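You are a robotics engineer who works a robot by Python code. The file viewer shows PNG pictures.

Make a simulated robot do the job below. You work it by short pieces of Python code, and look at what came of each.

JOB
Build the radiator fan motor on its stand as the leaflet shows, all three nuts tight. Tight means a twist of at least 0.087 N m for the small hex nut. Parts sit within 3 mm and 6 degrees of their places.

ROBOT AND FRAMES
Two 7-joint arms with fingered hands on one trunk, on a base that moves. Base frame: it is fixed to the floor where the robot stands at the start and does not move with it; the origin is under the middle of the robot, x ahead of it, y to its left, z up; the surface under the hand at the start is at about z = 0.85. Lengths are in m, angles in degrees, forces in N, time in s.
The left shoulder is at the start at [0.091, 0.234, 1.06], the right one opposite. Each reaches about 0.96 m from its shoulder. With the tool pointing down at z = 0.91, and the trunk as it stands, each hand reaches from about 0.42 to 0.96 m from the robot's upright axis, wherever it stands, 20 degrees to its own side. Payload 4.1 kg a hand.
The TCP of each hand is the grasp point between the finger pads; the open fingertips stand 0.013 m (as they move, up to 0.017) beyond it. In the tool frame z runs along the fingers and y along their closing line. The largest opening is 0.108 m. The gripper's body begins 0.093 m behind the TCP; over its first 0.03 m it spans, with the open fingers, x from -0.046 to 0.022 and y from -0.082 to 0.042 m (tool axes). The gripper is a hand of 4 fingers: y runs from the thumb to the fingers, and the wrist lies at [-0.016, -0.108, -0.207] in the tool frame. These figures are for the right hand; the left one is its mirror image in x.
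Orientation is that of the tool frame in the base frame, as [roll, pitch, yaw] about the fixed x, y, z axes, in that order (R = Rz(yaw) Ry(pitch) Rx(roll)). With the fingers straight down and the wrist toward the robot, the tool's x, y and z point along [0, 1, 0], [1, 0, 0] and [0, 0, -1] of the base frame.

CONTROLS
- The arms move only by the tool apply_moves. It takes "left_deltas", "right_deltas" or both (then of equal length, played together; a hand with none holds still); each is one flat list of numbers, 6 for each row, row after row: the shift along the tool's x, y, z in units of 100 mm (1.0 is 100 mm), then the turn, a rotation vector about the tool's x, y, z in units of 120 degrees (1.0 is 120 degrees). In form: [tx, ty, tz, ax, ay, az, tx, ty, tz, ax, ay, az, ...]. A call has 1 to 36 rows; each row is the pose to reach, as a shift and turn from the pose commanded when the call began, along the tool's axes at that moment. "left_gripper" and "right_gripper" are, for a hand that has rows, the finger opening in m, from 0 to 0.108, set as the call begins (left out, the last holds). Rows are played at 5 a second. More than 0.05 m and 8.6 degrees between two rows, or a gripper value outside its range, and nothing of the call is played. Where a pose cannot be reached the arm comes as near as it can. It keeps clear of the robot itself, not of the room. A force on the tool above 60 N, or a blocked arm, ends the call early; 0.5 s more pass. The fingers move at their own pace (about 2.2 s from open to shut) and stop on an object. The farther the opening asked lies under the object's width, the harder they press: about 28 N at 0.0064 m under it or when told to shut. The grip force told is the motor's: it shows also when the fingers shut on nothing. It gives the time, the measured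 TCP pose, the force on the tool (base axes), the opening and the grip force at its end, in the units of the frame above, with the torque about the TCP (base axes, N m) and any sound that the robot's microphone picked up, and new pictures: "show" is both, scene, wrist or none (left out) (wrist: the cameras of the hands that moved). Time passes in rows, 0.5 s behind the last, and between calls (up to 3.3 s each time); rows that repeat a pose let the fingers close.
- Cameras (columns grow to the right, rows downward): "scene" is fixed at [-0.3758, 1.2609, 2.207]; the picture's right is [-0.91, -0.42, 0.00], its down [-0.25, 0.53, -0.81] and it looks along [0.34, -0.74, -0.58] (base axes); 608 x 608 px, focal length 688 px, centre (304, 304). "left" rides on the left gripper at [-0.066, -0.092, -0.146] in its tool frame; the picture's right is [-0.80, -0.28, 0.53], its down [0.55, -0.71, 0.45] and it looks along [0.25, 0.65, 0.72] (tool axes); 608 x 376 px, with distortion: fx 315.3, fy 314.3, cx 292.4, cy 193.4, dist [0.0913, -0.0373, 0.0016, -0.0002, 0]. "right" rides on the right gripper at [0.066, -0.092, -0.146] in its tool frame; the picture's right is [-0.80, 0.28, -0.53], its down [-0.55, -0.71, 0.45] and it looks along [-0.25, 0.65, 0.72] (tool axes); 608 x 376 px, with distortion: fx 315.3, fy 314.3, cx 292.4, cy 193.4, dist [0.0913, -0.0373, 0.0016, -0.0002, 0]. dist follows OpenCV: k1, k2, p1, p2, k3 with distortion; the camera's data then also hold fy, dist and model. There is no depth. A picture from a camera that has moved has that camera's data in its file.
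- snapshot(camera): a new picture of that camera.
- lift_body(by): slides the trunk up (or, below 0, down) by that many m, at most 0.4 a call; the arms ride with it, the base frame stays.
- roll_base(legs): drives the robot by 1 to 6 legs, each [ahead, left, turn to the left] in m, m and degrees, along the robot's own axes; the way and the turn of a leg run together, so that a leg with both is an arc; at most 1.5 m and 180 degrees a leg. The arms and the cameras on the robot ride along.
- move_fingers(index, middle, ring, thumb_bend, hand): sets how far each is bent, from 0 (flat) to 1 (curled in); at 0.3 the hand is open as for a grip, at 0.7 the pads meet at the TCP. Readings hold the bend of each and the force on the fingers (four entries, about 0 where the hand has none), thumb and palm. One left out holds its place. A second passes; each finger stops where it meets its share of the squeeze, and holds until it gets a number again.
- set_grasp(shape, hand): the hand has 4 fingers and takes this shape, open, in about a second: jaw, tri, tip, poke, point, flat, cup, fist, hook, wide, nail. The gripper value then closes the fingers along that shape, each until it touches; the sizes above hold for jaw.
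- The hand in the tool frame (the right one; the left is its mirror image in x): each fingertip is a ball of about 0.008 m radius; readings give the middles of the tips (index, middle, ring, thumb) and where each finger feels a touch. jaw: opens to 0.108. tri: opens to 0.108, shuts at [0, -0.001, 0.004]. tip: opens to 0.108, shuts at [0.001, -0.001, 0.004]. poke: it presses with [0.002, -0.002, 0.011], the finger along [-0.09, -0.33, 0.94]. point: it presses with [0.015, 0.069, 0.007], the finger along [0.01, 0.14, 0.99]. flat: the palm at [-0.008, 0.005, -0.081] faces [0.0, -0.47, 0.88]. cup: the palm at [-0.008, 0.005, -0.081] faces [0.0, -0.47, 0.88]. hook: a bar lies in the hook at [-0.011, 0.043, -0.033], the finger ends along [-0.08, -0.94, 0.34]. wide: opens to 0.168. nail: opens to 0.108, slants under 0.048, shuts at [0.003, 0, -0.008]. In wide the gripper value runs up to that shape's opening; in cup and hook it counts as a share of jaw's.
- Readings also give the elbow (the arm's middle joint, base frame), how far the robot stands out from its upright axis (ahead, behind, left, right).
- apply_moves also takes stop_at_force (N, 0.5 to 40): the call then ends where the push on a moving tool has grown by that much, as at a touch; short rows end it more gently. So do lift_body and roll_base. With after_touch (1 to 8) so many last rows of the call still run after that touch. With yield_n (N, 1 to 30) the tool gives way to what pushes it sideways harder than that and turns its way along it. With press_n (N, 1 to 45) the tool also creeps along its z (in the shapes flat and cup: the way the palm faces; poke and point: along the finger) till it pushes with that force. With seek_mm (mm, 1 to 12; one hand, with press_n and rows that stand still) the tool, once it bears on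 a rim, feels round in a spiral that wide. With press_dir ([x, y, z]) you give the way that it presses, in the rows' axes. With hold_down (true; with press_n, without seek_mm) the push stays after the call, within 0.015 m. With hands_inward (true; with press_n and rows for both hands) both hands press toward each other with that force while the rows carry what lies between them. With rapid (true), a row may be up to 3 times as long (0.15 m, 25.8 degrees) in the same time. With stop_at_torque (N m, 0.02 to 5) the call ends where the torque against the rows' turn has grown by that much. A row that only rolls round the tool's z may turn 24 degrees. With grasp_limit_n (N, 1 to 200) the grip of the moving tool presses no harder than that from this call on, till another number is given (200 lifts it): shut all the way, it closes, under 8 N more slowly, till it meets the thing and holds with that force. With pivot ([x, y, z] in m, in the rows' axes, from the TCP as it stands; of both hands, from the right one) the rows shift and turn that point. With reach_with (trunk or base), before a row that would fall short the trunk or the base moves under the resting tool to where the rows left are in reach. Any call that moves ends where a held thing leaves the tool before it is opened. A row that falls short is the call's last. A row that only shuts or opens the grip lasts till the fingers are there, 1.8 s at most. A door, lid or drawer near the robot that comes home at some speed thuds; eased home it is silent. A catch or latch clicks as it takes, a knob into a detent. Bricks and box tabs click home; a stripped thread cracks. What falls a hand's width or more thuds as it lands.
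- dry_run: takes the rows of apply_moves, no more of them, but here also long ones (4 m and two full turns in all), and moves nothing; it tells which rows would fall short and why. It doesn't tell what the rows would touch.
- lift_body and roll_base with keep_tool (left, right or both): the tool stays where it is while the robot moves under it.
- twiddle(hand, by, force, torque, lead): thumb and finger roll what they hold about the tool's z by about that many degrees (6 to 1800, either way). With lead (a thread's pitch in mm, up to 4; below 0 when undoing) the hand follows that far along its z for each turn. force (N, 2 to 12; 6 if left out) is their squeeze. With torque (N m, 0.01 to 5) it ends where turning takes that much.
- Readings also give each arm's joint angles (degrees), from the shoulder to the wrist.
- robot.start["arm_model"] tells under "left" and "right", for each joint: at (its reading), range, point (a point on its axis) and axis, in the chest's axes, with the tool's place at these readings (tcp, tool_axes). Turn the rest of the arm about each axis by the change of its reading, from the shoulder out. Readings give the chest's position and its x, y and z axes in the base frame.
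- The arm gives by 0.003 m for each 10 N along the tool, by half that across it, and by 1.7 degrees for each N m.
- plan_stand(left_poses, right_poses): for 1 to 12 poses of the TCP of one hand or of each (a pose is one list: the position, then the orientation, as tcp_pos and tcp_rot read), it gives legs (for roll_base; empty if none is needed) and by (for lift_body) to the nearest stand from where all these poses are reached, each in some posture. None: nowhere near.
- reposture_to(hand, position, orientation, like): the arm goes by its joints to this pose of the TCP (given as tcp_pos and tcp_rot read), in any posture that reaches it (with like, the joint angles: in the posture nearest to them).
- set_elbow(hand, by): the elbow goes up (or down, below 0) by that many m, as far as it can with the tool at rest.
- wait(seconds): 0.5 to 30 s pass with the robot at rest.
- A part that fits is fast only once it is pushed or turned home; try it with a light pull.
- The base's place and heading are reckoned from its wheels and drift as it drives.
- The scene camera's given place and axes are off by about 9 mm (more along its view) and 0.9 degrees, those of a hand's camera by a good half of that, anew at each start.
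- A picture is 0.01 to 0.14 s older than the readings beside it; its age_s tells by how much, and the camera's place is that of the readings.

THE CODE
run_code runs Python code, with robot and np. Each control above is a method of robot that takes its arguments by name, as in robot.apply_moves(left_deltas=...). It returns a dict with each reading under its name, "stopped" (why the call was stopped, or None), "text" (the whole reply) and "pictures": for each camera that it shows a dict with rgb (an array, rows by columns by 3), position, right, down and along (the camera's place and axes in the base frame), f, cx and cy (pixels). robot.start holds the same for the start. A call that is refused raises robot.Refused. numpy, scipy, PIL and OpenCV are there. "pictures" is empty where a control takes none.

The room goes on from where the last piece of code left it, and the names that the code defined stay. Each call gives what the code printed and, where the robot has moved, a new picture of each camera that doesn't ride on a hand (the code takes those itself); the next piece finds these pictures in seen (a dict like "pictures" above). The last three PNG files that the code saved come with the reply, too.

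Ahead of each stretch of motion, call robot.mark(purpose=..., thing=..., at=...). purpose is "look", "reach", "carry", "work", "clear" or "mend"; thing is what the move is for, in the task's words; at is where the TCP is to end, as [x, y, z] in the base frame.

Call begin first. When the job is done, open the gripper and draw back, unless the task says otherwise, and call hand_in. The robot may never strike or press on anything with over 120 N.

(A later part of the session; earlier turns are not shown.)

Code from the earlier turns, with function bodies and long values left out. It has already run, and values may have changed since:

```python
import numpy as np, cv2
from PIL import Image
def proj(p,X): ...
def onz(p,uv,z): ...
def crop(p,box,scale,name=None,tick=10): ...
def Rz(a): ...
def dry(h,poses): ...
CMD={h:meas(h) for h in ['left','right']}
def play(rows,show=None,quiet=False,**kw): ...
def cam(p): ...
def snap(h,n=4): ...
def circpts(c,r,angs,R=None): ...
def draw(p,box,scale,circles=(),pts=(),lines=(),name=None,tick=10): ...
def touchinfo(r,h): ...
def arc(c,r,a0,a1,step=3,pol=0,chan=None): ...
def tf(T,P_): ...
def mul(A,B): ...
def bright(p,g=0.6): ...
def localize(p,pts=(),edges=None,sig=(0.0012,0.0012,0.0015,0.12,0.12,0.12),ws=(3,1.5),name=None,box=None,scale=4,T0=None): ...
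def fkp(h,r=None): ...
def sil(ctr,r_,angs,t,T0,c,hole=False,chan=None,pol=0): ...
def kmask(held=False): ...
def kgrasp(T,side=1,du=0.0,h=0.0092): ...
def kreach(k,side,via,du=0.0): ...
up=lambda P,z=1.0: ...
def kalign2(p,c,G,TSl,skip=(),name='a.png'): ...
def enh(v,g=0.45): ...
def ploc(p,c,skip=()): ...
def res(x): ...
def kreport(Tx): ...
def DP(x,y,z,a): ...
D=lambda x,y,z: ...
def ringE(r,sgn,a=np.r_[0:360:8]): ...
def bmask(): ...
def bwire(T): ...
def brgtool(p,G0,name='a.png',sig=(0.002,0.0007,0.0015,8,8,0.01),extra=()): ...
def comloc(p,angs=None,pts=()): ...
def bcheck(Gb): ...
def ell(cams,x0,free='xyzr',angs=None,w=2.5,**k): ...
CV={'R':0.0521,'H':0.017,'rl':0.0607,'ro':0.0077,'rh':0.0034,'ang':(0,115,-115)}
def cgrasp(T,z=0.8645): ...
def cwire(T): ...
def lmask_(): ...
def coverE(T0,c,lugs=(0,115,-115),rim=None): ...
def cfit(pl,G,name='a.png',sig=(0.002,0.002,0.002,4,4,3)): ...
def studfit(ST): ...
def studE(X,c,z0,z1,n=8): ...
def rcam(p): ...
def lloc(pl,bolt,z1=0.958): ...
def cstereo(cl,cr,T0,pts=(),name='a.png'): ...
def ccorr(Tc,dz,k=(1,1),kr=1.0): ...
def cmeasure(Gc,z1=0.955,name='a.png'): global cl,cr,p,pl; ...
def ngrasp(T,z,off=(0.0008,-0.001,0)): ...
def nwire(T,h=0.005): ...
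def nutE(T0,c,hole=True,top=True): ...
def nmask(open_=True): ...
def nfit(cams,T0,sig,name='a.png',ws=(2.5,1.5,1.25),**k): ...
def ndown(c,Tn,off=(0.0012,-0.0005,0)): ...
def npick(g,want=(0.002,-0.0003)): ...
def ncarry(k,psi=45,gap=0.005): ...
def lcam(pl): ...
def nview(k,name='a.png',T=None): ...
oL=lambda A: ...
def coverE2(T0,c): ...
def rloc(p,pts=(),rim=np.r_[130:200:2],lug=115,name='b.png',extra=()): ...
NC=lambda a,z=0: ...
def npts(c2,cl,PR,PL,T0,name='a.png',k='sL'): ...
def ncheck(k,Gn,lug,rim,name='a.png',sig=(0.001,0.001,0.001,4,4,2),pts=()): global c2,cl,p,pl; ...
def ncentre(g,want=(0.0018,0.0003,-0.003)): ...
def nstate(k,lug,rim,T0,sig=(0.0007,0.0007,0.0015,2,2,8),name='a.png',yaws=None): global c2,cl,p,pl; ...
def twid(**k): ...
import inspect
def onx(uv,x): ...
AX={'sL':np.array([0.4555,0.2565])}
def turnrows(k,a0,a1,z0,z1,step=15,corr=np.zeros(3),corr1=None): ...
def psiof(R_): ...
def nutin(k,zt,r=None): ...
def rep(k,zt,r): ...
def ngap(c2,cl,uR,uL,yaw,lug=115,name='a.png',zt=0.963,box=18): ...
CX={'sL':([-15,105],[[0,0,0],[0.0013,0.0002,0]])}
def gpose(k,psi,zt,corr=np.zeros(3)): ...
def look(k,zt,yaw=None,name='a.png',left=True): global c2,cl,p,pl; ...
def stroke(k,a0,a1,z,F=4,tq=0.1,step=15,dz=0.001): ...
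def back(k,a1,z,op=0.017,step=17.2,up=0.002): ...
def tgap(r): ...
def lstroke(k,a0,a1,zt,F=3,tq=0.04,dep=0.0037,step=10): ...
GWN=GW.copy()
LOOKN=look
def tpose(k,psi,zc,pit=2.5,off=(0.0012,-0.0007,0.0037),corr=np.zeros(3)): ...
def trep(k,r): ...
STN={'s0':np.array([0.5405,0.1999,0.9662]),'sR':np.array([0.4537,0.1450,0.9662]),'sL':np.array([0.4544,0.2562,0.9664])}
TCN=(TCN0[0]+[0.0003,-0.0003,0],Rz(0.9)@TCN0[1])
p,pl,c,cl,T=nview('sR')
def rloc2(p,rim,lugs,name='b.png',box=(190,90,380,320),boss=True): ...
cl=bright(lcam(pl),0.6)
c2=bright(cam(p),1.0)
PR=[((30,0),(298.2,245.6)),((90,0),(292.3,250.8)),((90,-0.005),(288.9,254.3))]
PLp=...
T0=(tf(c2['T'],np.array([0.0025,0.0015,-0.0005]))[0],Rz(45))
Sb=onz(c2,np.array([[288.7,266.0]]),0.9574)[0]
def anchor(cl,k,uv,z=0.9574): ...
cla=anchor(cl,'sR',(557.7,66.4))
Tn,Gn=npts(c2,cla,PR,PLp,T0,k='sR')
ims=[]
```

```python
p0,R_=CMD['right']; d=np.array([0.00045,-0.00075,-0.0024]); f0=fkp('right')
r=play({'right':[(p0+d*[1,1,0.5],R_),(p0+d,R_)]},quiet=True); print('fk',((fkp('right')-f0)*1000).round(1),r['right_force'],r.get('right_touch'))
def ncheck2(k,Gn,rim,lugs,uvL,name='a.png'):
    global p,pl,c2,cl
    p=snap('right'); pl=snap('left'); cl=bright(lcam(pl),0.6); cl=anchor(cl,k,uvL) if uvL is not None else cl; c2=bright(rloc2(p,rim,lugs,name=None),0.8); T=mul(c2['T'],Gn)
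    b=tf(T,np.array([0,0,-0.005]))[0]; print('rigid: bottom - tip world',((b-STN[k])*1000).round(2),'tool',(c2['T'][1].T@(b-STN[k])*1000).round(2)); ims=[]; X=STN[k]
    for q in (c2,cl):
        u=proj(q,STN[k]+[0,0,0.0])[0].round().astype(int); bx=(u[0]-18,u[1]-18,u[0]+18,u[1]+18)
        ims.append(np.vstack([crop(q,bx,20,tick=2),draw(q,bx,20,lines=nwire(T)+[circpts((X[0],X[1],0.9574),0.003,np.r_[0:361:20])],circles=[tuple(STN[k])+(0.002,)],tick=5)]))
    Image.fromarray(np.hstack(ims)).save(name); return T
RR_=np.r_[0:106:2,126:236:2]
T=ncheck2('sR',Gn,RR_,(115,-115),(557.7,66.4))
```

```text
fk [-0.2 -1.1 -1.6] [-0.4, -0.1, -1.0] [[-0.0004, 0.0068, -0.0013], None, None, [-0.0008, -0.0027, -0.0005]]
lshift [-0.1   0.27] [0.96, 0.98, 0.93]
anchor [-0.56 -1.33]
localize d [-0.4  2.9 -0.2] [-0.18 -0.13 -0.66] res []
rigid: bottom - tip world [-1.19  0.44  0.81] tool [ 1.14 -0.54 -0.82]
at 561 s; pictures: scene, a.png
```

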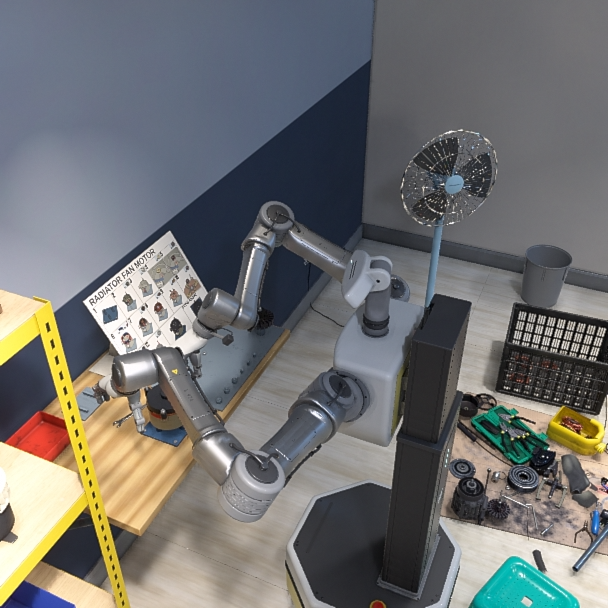

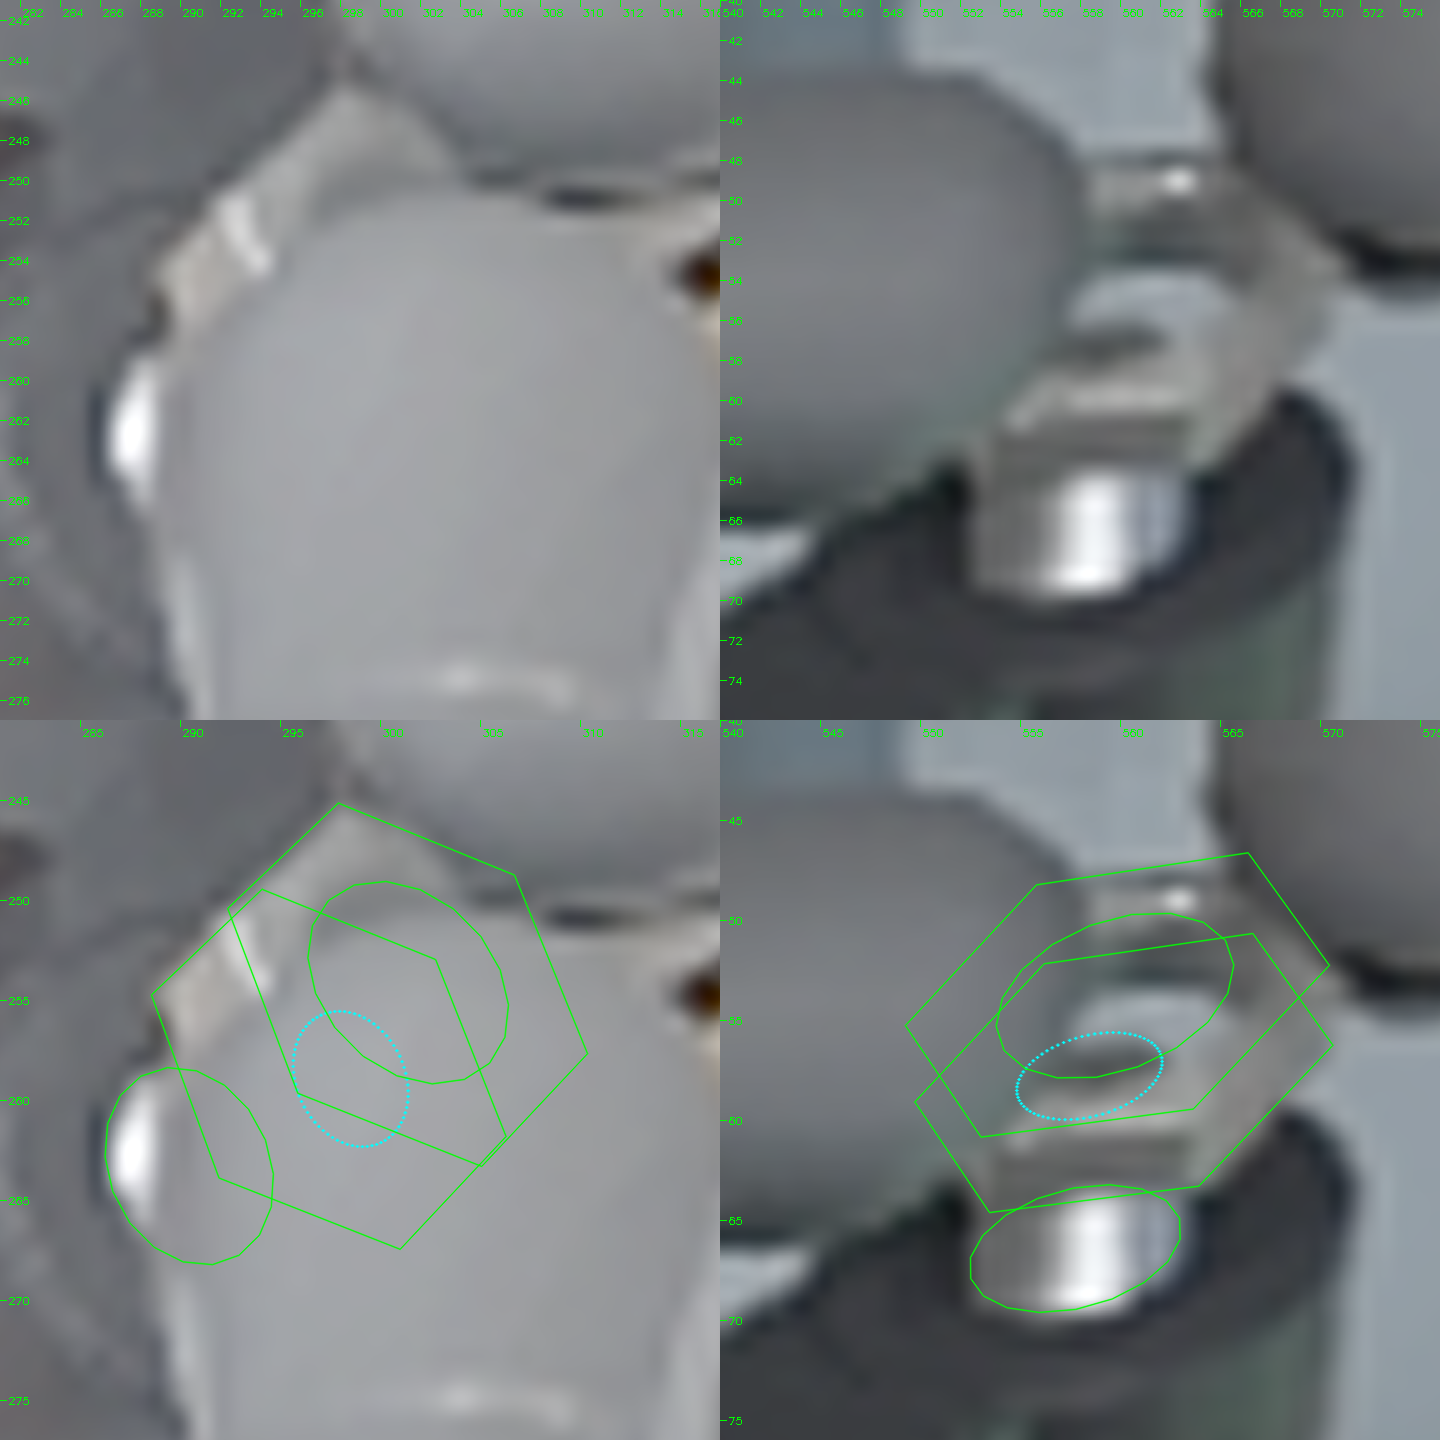

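```python
p0,R_=CMD['right']; d=np.array([0.0013,-0.0003,-0.0003]); f0=fkp('right')
r=play({'right':[(p0+d,R_)]},quiet=True); print('fk',((fkp('right')-f0)*1000).round(1),r['right_force'],r.get('right_touch'))
T=ncheck2('sR',Gn,RR_,(115,-115),(557.7,66.4))
```

```text
fk [-0.  -0.  -0.7] [0.7, -0.2, 0.8] [[0.0004, 0.0058, -0.0009], None, None, [-0.0004, -0.0026, -0.0014]]
lshift [-0.03  0.32] [0.96, 0.98, 0.91]
anchor [-0.63 -1.38]
localize d [-0.5  1.8 -1.1] [-0.18 -0.14 -0.69] res []
rigid: bottom - tip world [-0.31  0.18  0.23] tool [ 0.34 -0.1  -0.23]
at 561 s; pictures: scene, a.png
```

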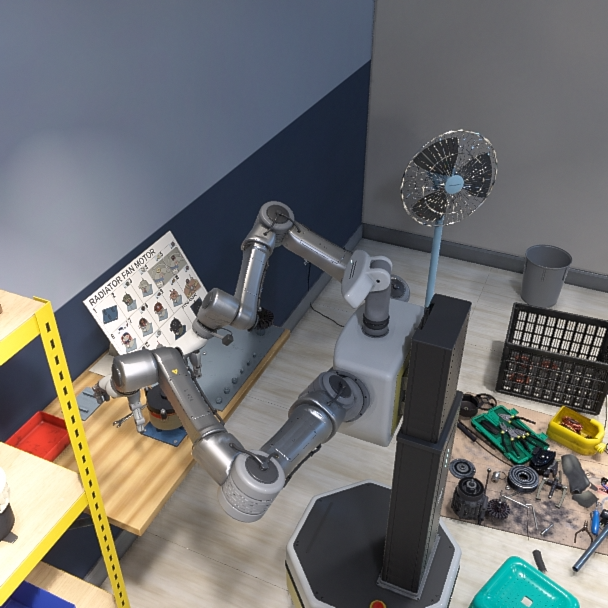

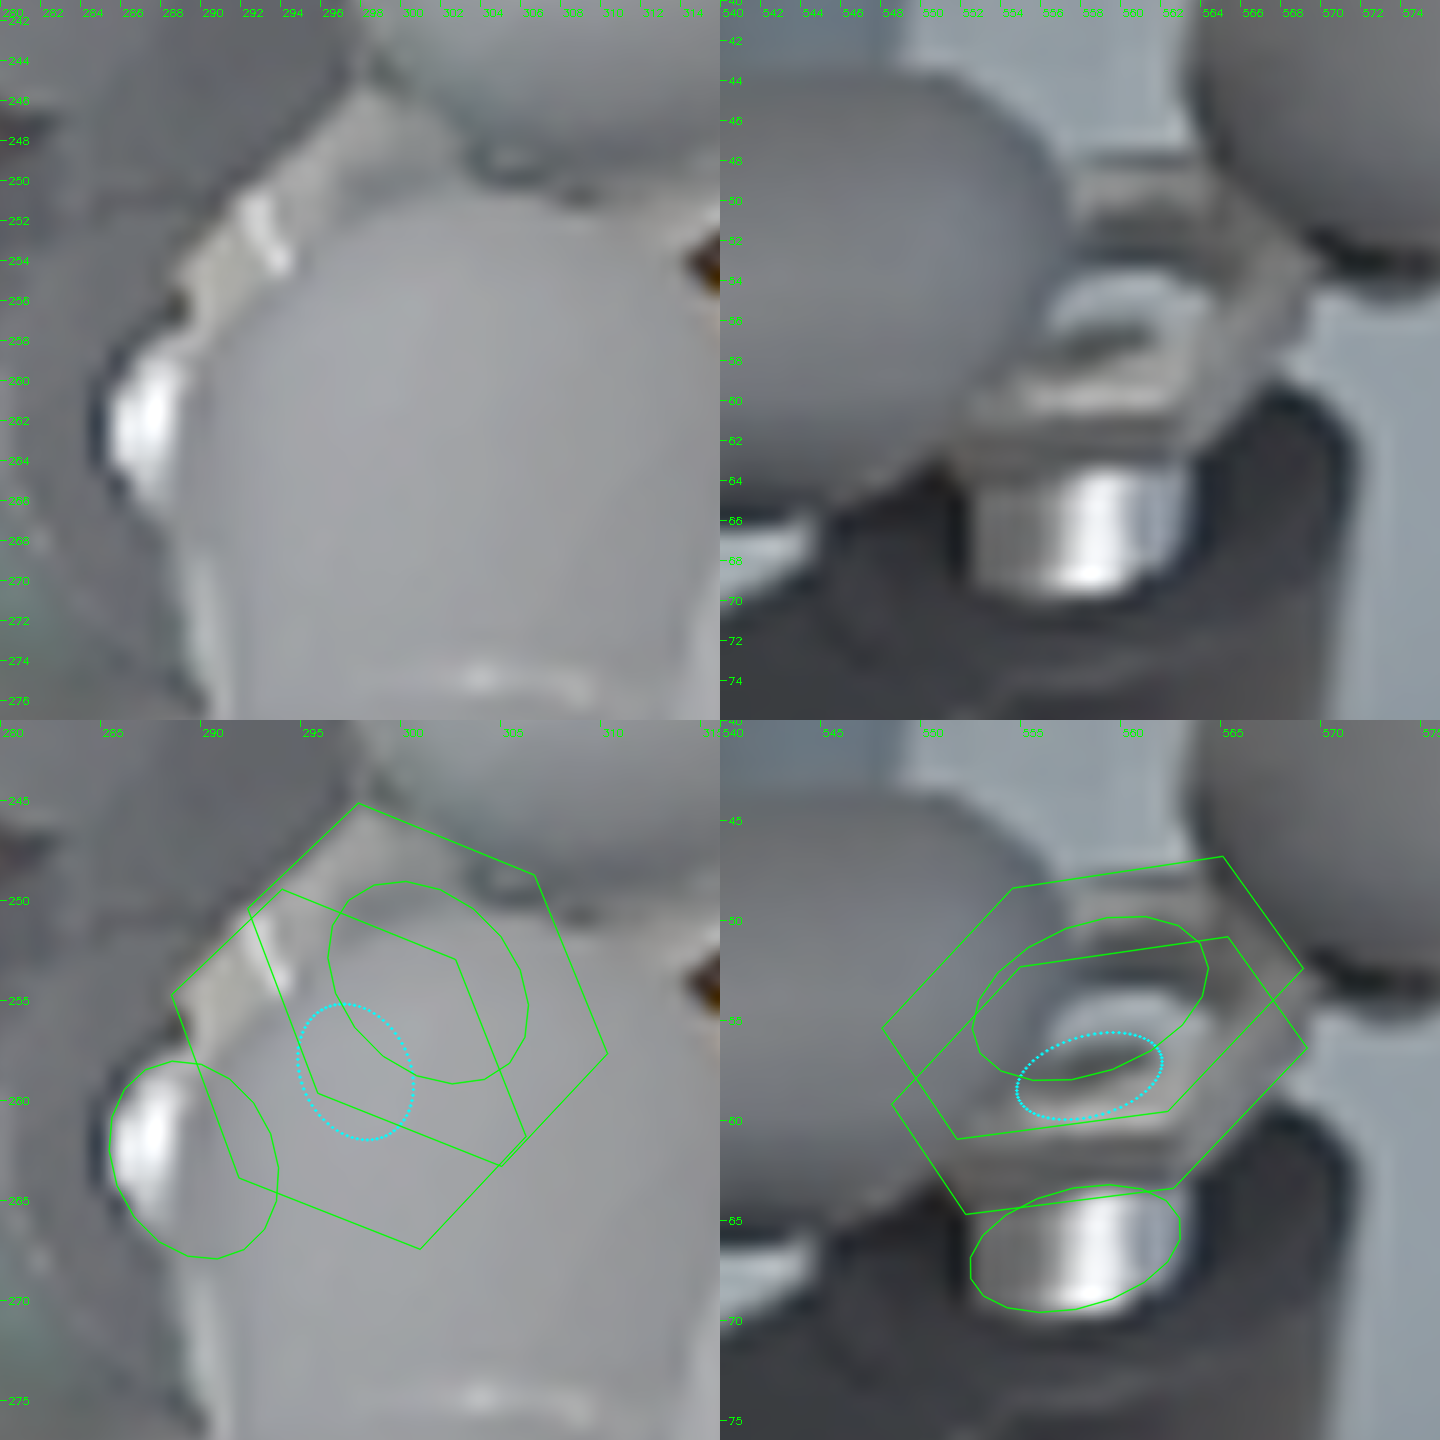

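```python
f0=fkp('right'); r=play({'right':[CMD['right']]*6},press_n=2); touchinfo(r,'right'); print('fk',((fkp('right')-f0)*1000).round(1))
T=ncheck2('sR',Gn,RR_,(115,-115),(557.7,66.4))
```

```text
CMD reset to measured
t=563.1 stopped=None
 right p=[0.4544, 0.1431, 0.9648] rpy=[179.9, 0.2, 135.1] psi=45.1 F=[0.0, -1.6, 1.0] T=[0.01, -0.02, -0.02] open=0.0045 gf=2.7 elbow=[0.3978, -0.2857, 1.2335] q=[114.1, 26.6, -86.1, 114.2, 71.1, -57.3, 78.3]
  left_mean force: [-0.11, -0.09, -0.11]
  right_mean force: [0.2, -0.26, 0.29]
  right_touch: [[0.0001, 0.0059, -0.0011], None, None, [0.0017, -0.0042, -0.0008]]
  right joints allow a turn about the tool's z of: [90.0, -150.0]
  meas-cmd right [0. 0. 0.] [0. 0. 0.]
 tips [[0.0025, 0.0097, -0.008], [-0.0087, -0.0041, -0.0574], [-0.0269, -0.0066, -0.0669], [0.0022, -0.0104, -0.0092]] ff [2.3, 0.0, 0.1, 0.0, 1.9, 0.0] bend [0.73, 0.97, 0.99, 0.3]
fk [ 1.1 -0.3 -4.3]
lshift [-0.06  0.37] [0.95, 0.97, 0.9]
anchor [-0.61 -1.43]
localize d [-0.8  2.3 -0.4] [-0.13 -0.14 -0.67] res []
rigid: bottom - tip world [ 0.33 -0.09 -3.76] tool [-0.27  0.17  3.76]
at 563 s; pictures: scene, a.png
```

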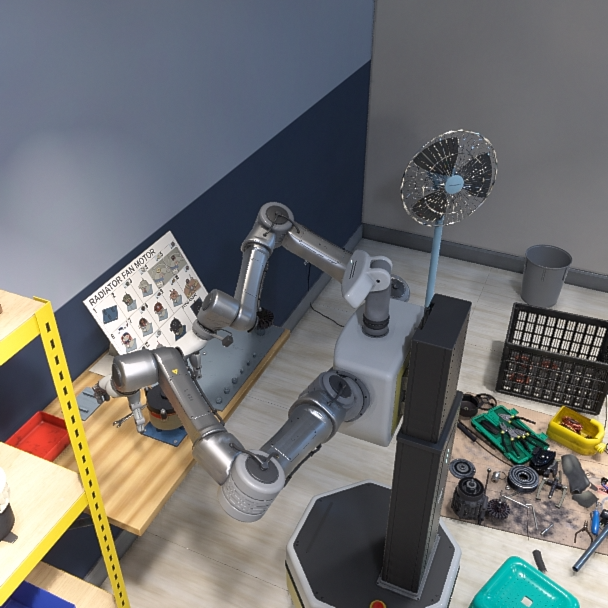

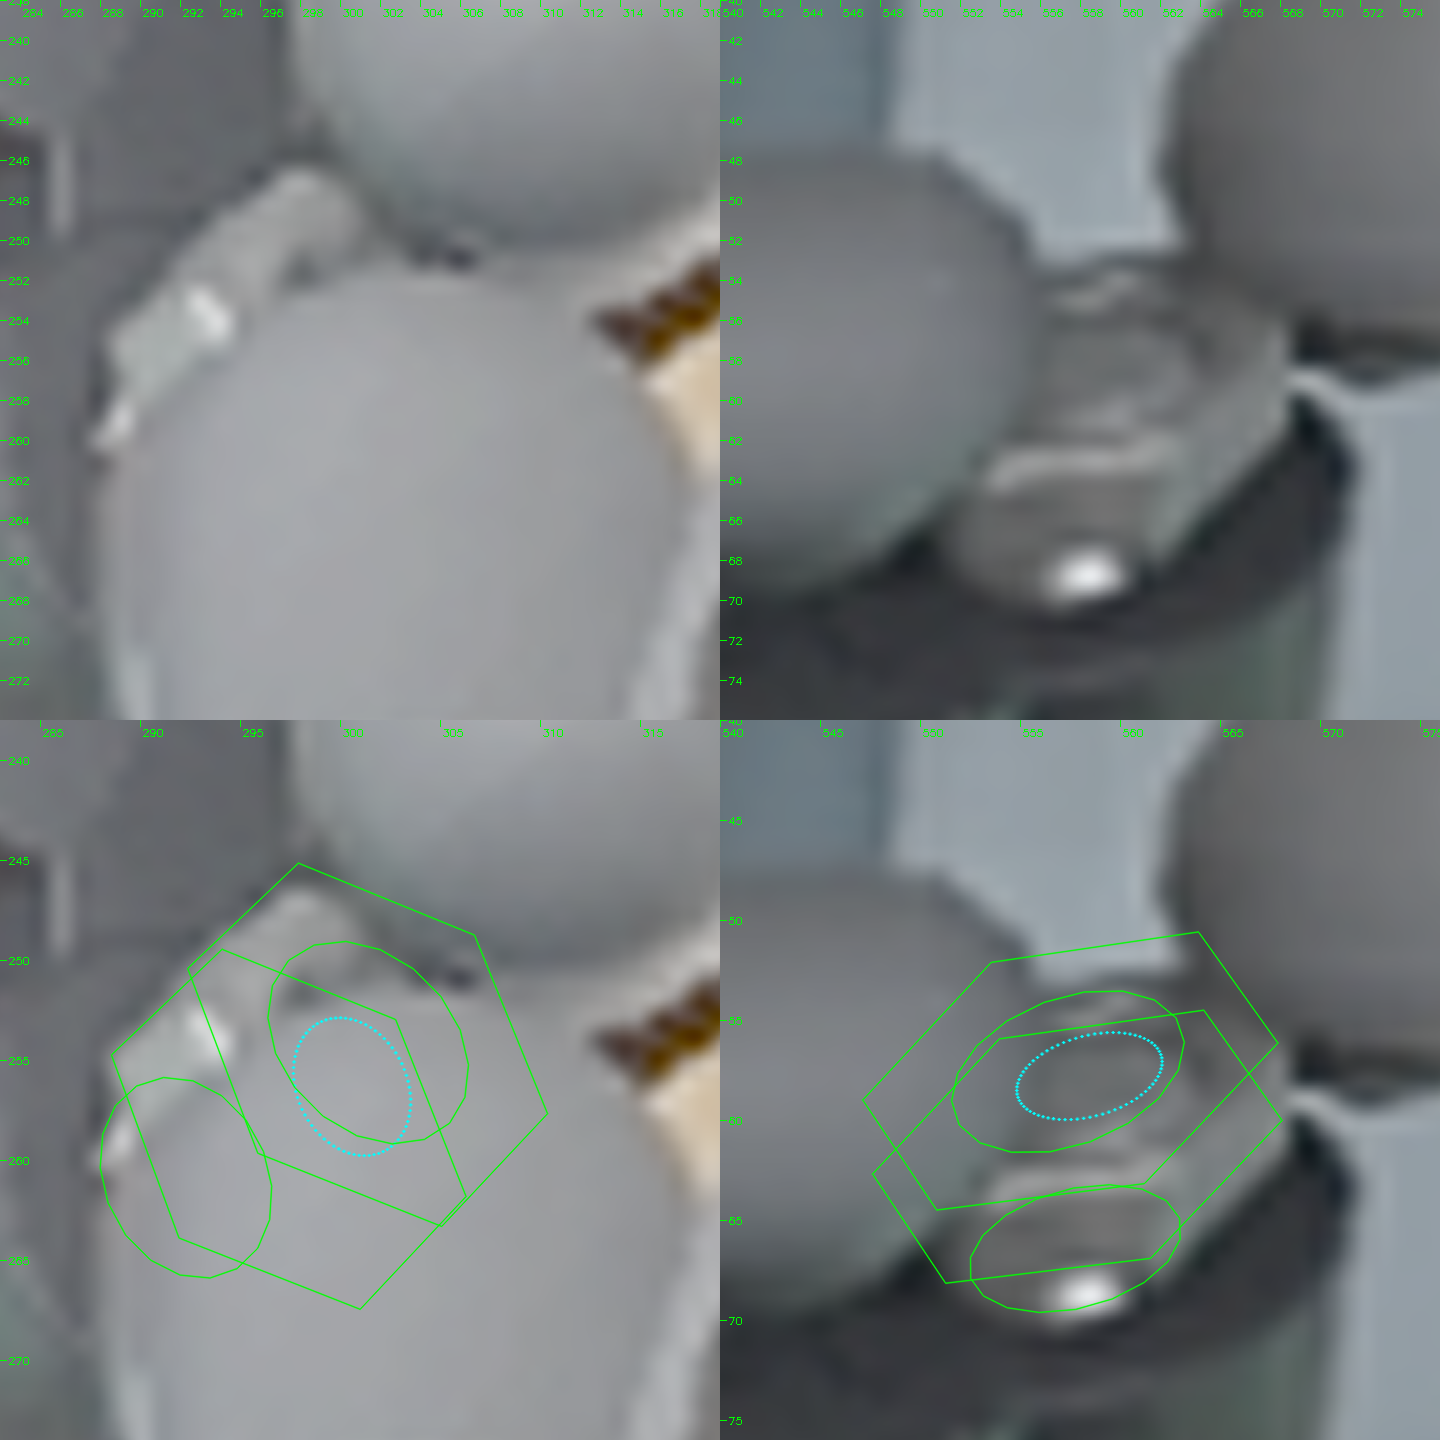

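```python
GW=GWN; AX['sR']=np.array([0.4532,0.1455]); CX['sR']=([0,150],[[0,0,0],[0,0,0]]); zt=0.9655
for end in (135,150,165,180):
    print(end,dry('right',[gpose('sR',a,0.962) for a in np.arange(45,end+1,7.5)])[:110].replace('\n',' '))
for end in (0,-15,-30,-45):
    print(end,dry('right',[gpose('sR',a,0.962) for a in np.arange(45,end-1,-7.5)])[:110].replace('\n',' '))
```

```text
135 every row is in reach right fingertips at the last pose, as now bent (base frame): [[0.445, 0.151, 0.97], [0.4
150 every row is in reach right fingertips at the last pose, as now bent (base frame): [[0.444, 0.149, 0.97], [0.4
165 every row is in reach right fingertips at the last pose, as now bent (base frame): [[0.443, 0.147, 0.97], [0.4
180 every row is in reach right fingertips at the last pose, as now bent (base frame): [[0.443, 0.144, 0.97], [0.4
0 every row is in reach right fingertips at the last pose, as now bent (base frame): [[0.463, 0.146, 0.97], [0.4
-15 every row is in reach right fingertips at the last pose, as now bent (base frame): [[0.462, 0.143, 0.97], [0.4
-30 every row is in reach right fingertips at the last pose, as now bent (base frame): [[0.462, 0.141, 0.97], [0.4
-45 every row is in reach right fingertips at the last pose, as now bent (base frame): [[0.46, 0.139, 0.97], [0.44
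at 563 s; pictures: scene
```

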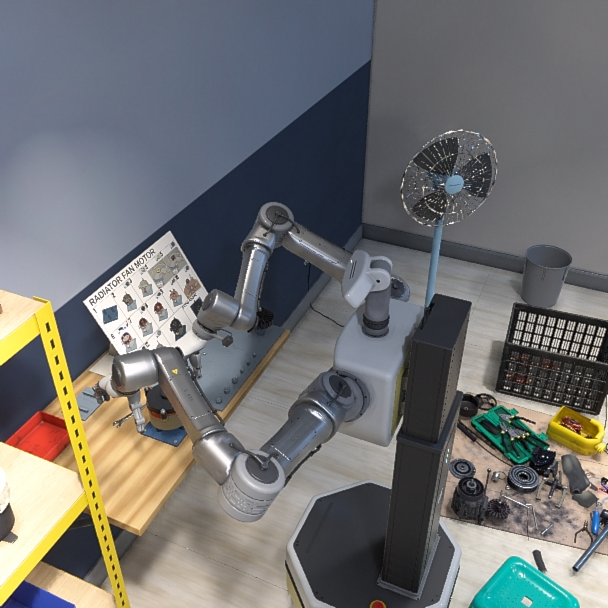

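```python
robot.mark(purpose='work',thing='second nut',at=[0.453,0.145,0.959])
def back(k,a1,z,op=0.016,step=17.2,up=0.001):
    a0=psiof(CMD['right'][1]); a0=a0+360 if a0<-120 else a0; rows=turnrows(k,a0,a1,z,z,step=step); n=len(rows)
    rows=[(P+[0,0,up*min(1,(n-1-i)/2)],R_) for i,(P,R_) in enumerate(rows)]
    ps=[CMD['right'],gpose(k,a0,z+up*0.5)]+rows
    r=play({'right':ps},quiet=True,right_gripper=op); rep(k,z+0.0035,r); return r
r=back('sR',160,zt-0.0035,op=0.017)
o=LOOKN('sR',zt)
```

```text
t 566.4 stop None psi 160.1 nut in tool [ 1.4  0.1 -3. ] F [0.7, 0.5, -0.5] T [-0.03, 0.02, 0.0] open 0.0171 gf 0.1 ff [0.1, 0.0] touch [None, None] tips [[0.0018, 0.0176, -0.0086], [0.0006, -0.0175, -0.0084]]
lshift [-0.02  0.34] [0.96, 0.97, 0.92]
nut [0.453  0.1452 0.9655] yaw 54.6 in tool [ 2.1  0.6 -2.8] score 797
nut [0.4519 0.1472 0.9655] yaw 34.9 in tool [ 0.6  2.3 -2.8] score 379
at 566 s; pictures: scene, a.png
```

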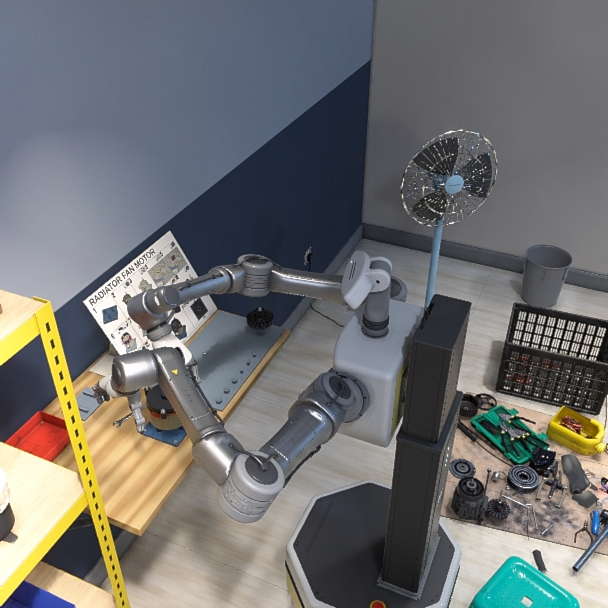

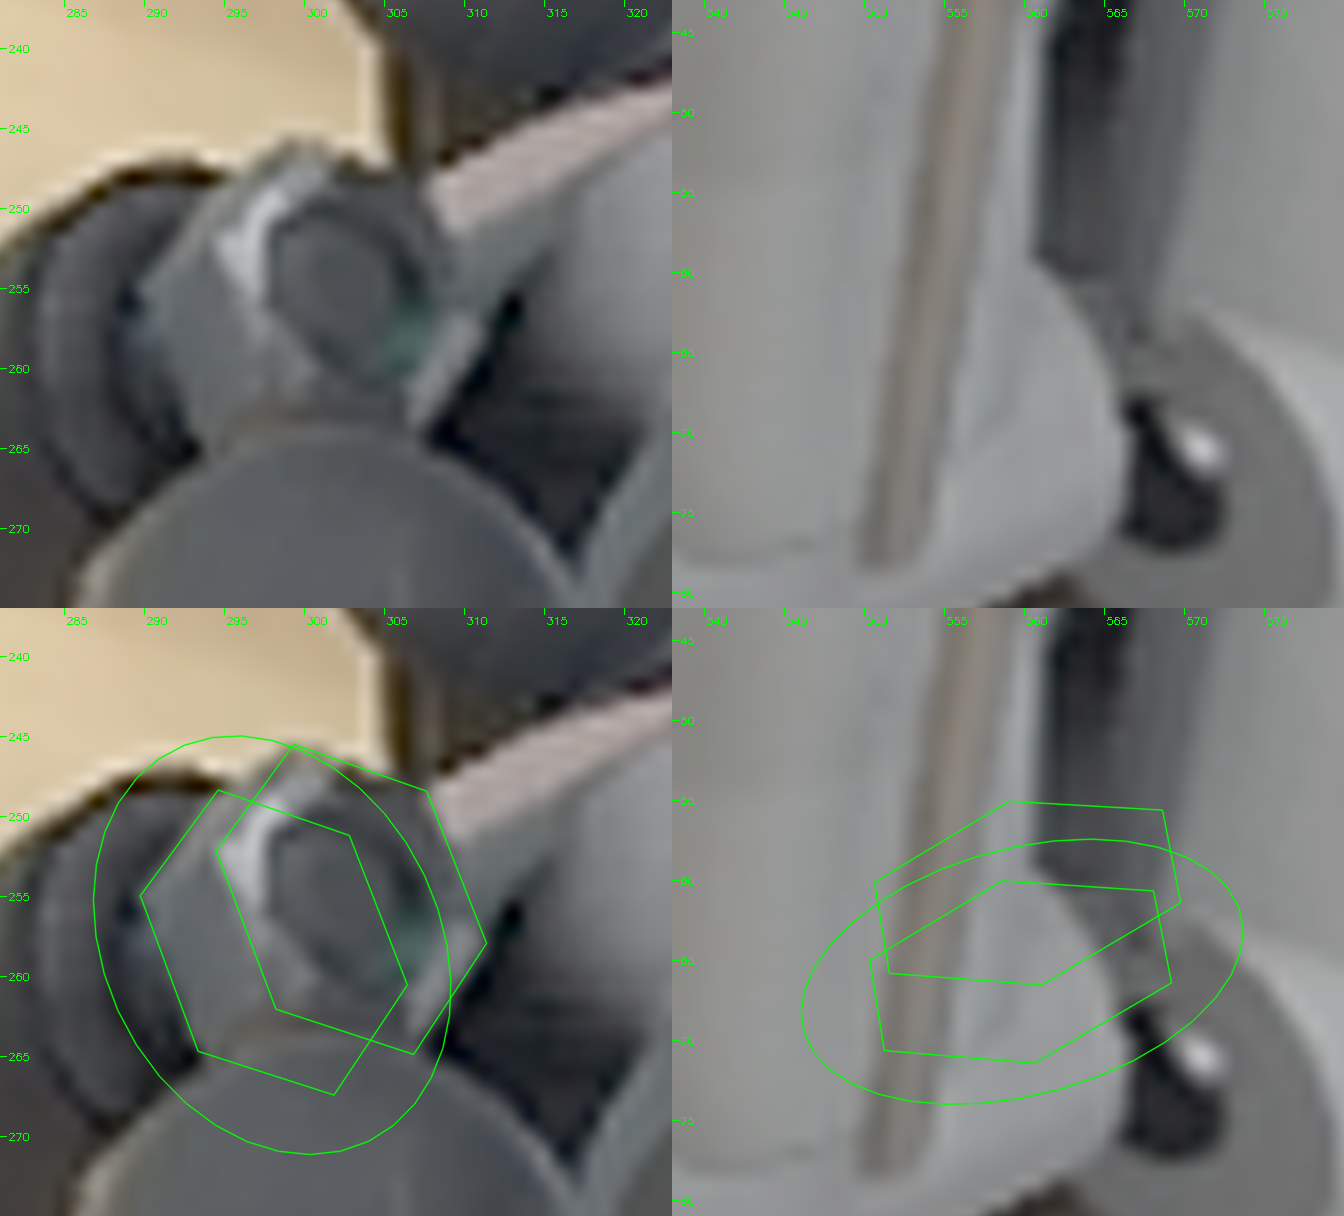

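```python
def lstroke(k,a0,a1,zt,dz,F=3.5,tq=0.04,dep=0.0037,step=12):
    P1=gpose(k,a0,zt-dep+0.0002)
    ps=[P1]*3+turnrows(k,a0,a1,zt-dep,zt-dep-dz-0.0004,step=step)
    r=play({'right':ps},quiet=True,right_gripper=0.0,grasp_limit_n=F,stop_at_torque=tq); rep(k,zt-dz,r); print('   gap %.1f'%tgap(r)); return r
r=lstroke('sR',160,-20,zt,0.0004,tq=0.06)
```

```text
t 571.1 stop None psi -19.8 nut in tool [ 1.6  0.1 -3.6] F [0.8, 1.1, 5.4] T [-0.01, -0.04, 0.03] open 0.0068 gf 3.9 ff [5.5, 4.1] touch [[0.0003, 0.0071, -0.0026], [0.0021, -0.0038, -0.0026]] tips [[0.003, 0.0105, -0.0073], [0.0018, -0.01, -0.009]]
   gap 20.5
at 571 s; pictures: scene
```

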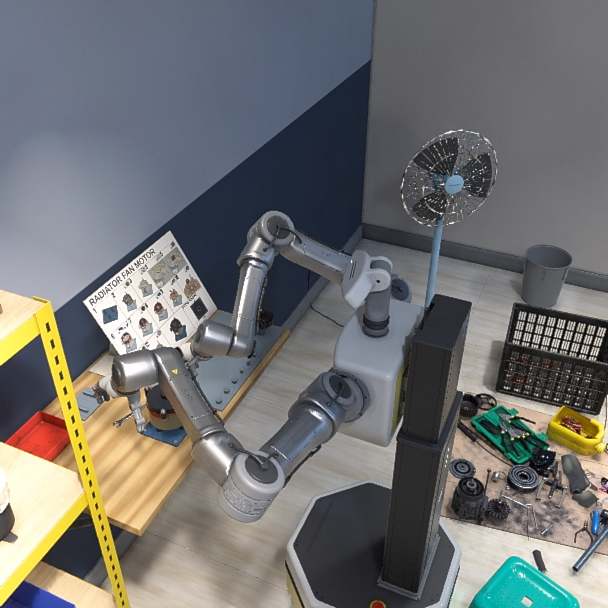

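```python
zt-=0.0004
for i in range(2):
    r=back('sR',160,zt-0.0035,op=0.017,step=20)
    r=lstroke('sR',160,-20,zt,0.0005,tq=0.06,step=15,dep=0.0034); zt-=0.0005
    if r['stopped'] or tgap(r)<17.5: break
r=back('sR',160,zt-0.0035,op=0.017,step=20)
o=LOOKN('sR',zt,left=False)
```

```text
t 575.2 stop None psi 160.4 nut in tool [ 1.7 -0.3 -5. ] F [0.3, 0.8, -0.1] T [0.03, 0.04, 0.02] open 0.018 gf 0.1 ff [0.1, 0.1] touch [None, None] tips [[0.0024, 0.0158, -0.0073], [0.0013, -0.017, -0.0092]]
t 579.7 stop None psi -20.0 nut in tool [ 1.6 -1.8 -0.2] F [3.8, 1.5, 3.4] T [0.04, -0.02, -0.01] open 0.0054 gf 3.0 ff [4.6, 2.2] touch [[0.0013, 0.0049, -0.0031], [0.0017, -0.006, -0.0027]] tips [[0.0031, 0.0095, -0.0084], [0.0019, -0.0111, -0.0093]]
   gap 20.6
t 583.9 stop None psi 160.2 nut in tool [ 1.4 -0.7 -3.6] F [-0.3, -0.1, 0.9] T [0.0, 0.01, -0.01] open 0.0172 gf 0.1 ff [0.0, 0.0] touch [None, None] tips [[0.0014, 0.0163, -0.0072], [0.001, -0.0172, -0.0087]]
t 588.2 stop None psi -20.1 nut in tool [ 1.7 -0.5 -2.5] F [2.9, 1.7, 4.4] T [-0.01, -0.01, 0.01] open 0.0059 gf 3.3 ff [6.0, 2.7] touch [[0.0006, 0.0046, -0.0019], [-0.0003, -0.0052, -0.0035]] tips [[0.0028, 0.009, -0.0083], [0.0021, -0.0108, -0.0082]]
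   gap 19.8
t 593.2 stop None psi 159.8 nut in tool [ 2.3  0.2 -3.4] F [0.6, -0.2, -0.5] T [-0.03, 0.01, -0.02] open 0.0176 gf 0.1 ff [0.1, 0.0] touch [None, None] tips [[0.0021, 0.0169, -0.007], [0.0013, -0.0172, -0.0091]]
nut [0.4525 0.1455 0.9641] yaw 50.6 in tool [ 1.6  1.1 -2.7] score 658
at 593 s; pictures: scene, a.png
```

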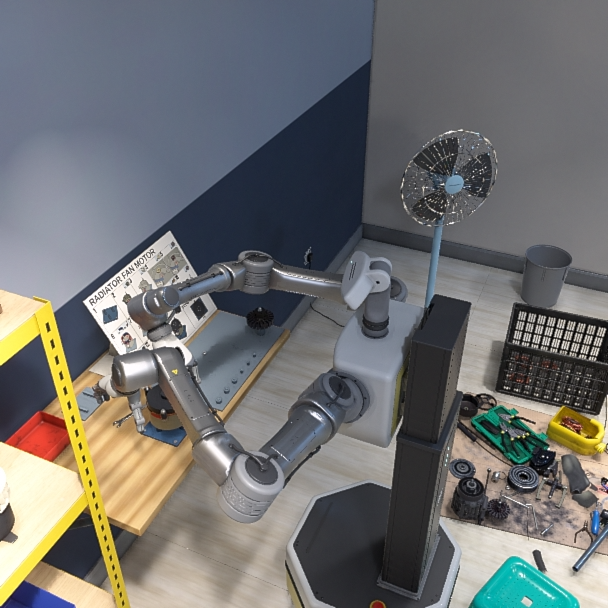

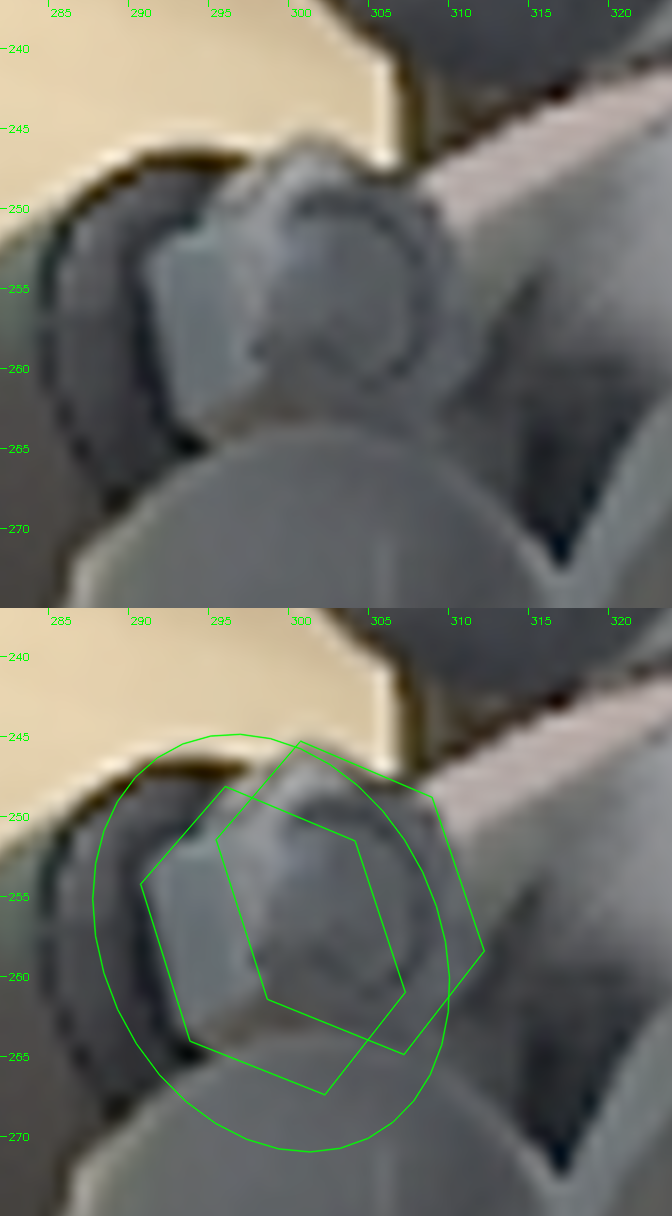

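```python
zt=0.9644; CX['sR']=([-20,160],[[0.0005,0.0006,0],[0,0.0003,0]])
for i in range(3):
    r=lstroke('sR',160,-20,zt,0.0005,tq=0.05,step=15,dep=0.0035); zt-=0.0005
    ok=not r['stopped'] and tgap(r)>17.5
    r=back('sR',160,zt-0.0035,op=0.017,step=20)
    if not ok: break
o=LOOKN('sR',zt,left=False)
```

```text
t 597.8 stop None psi -19.7 nut in tool [ 1.7 -1.1  0. ] F [1.4, 0.2, 5.3] T [0.04, 0.04, 0.0] open 0.0048 gf 3.3 ff [5.5, 4.8] touch [[0.0026, 0.0055, -0.0017], [0.0026, -0.0046, -0.0017]] tips [[0.0028, 0.0088, -0.0085], [0.0021, -0.0107, -0.009]]
   gap 19.5
t 602.3 stop None psi 159.8 nut in tool [ 1.4 -0.8 -4.8] F [0.3, 0.1, 0.0] T [0.01, 0.01, 0.0] open 0.0166 gf 0.1 ff [0.0, 0.0] touch [None, None] tips [[0.0025, 0.0168, -0.007], [0.0013, -0.0165, -0.0089]]
t 606.6 stop None psi -19.9 nut in tool [ 1.3 -0.4 -2.1] F [0.5, 1.8, 5.0] T [-0.05, -0.01, 0.03] open 0.0062 gf 3.4 ff [5.0, 4.7] touch [[0.0012, 0.0061, -0.0032], [0.0017, -0.0056, -0.0023]] tips [[0.0032, 0.0099, -0.0074], [0.0028, -0.0099, -0.0092]]
   gap 19.8
t 611.1 stop None psi 159.9 nut in tool [ 0.6  1.1 -3.8] F [0.0, 0.1, -0.2] T [0.03, 0.05, 0.01] open 0.0175 gf 0.1 ff [0.1, 0.1] touch [None, None] tips [[0.0025, 0.0164, -0.008], [0.0013, -0.0166, -0.0089]]
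t 615.6 stop None psi -20.1 nut in tool [ 1.4  0.1 -2.4] F [0.6, 1.9, 4.2] T [-0.01, -0.01, 0.02] open 0.0077 gf 3.8 ff [3.8, 3.7] touch [[0.0016, 0.0057, -0.0039], [0.0032, -0.0044, -0.0045]] tips [[0.0025, 0.0097, -0.0076], [0.0019, -0.0097, -0.0095]]
   gap 19.4
t 620.2 stop None psi 160.0 nut in tool [ 1.   1.  -2.5] F [0.0, -0.3, 0.6] T [0.03, -0.01, 0.01] open 0.0167 gf 0.0 ff [0.1, 0.0] touch [None, None] tips [[0.0015, 0.0157, -0.0081], [0.0008, -0.0169, -0.0091]]
nut [0.4527 0.146  0.9629] yaw 48.9 in tool [ 0.6  1.3 -2.8] score 695
at 620 s; pictures: scene, a.png
```

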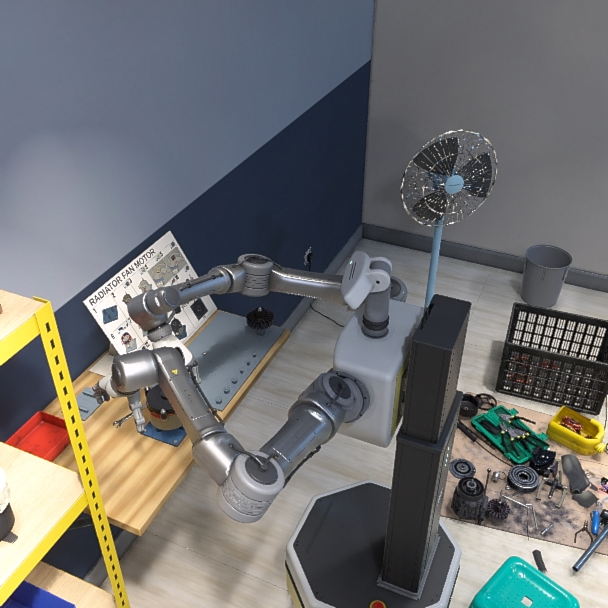

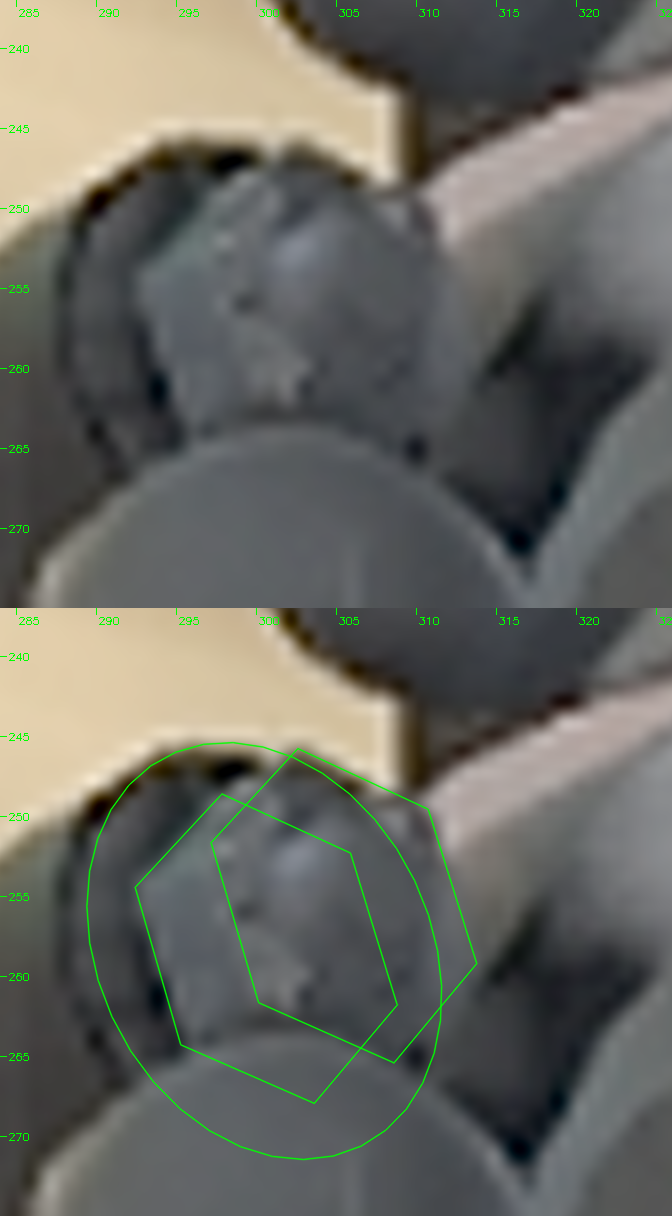

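```python
zt=0.9633; AX['sR']=np.array([0.4529,0.1457])
r=lstroke('sR',160,-20,zt,0.0005,tq=0.04,step=15,dep=0.0036); zt-=0.0005
r=back('sR',160,zt-0.0035,op=0.017,step=20)
o=LOOKN('sR',zt,left=False)
```

```text
t 624.3 stop None psi -20.0 nut in tool [ 0.9 -0.8 -3.3] F [2.9, 3.0, 0.7] T [-0.04, 0.03, 0.03] open 0.0012 gf 3.5 ff [7.2, 4.2] touch [[0.001, 0.0036, -0.0026], [0.0032, -0.0041, -0.0009]] tips [[0.0028, 0.0069, -0.0083], [0.0025, -0.008, -0.0088]]
   gap 14.9
t 628.4 stop None psi 160.1 nut in tool [ 1.8 -0.3 -2.8] F [-0.3, 0.8, -0.2] T [-0.01, -0.02, -0.03] open 0.0171 gf 0.1 ff [0.0, 0.0] touch [None, None] tips [[0.0021, 0.0162, -0.007], [0.0003, -0.0176, -0.009]]
nut [0.4531 0.1447 0.9628] yaw 51.9 in tool [ 2.4 -0.8 -2.5] score 648
at 628 s; pictures: scene, a.png
```

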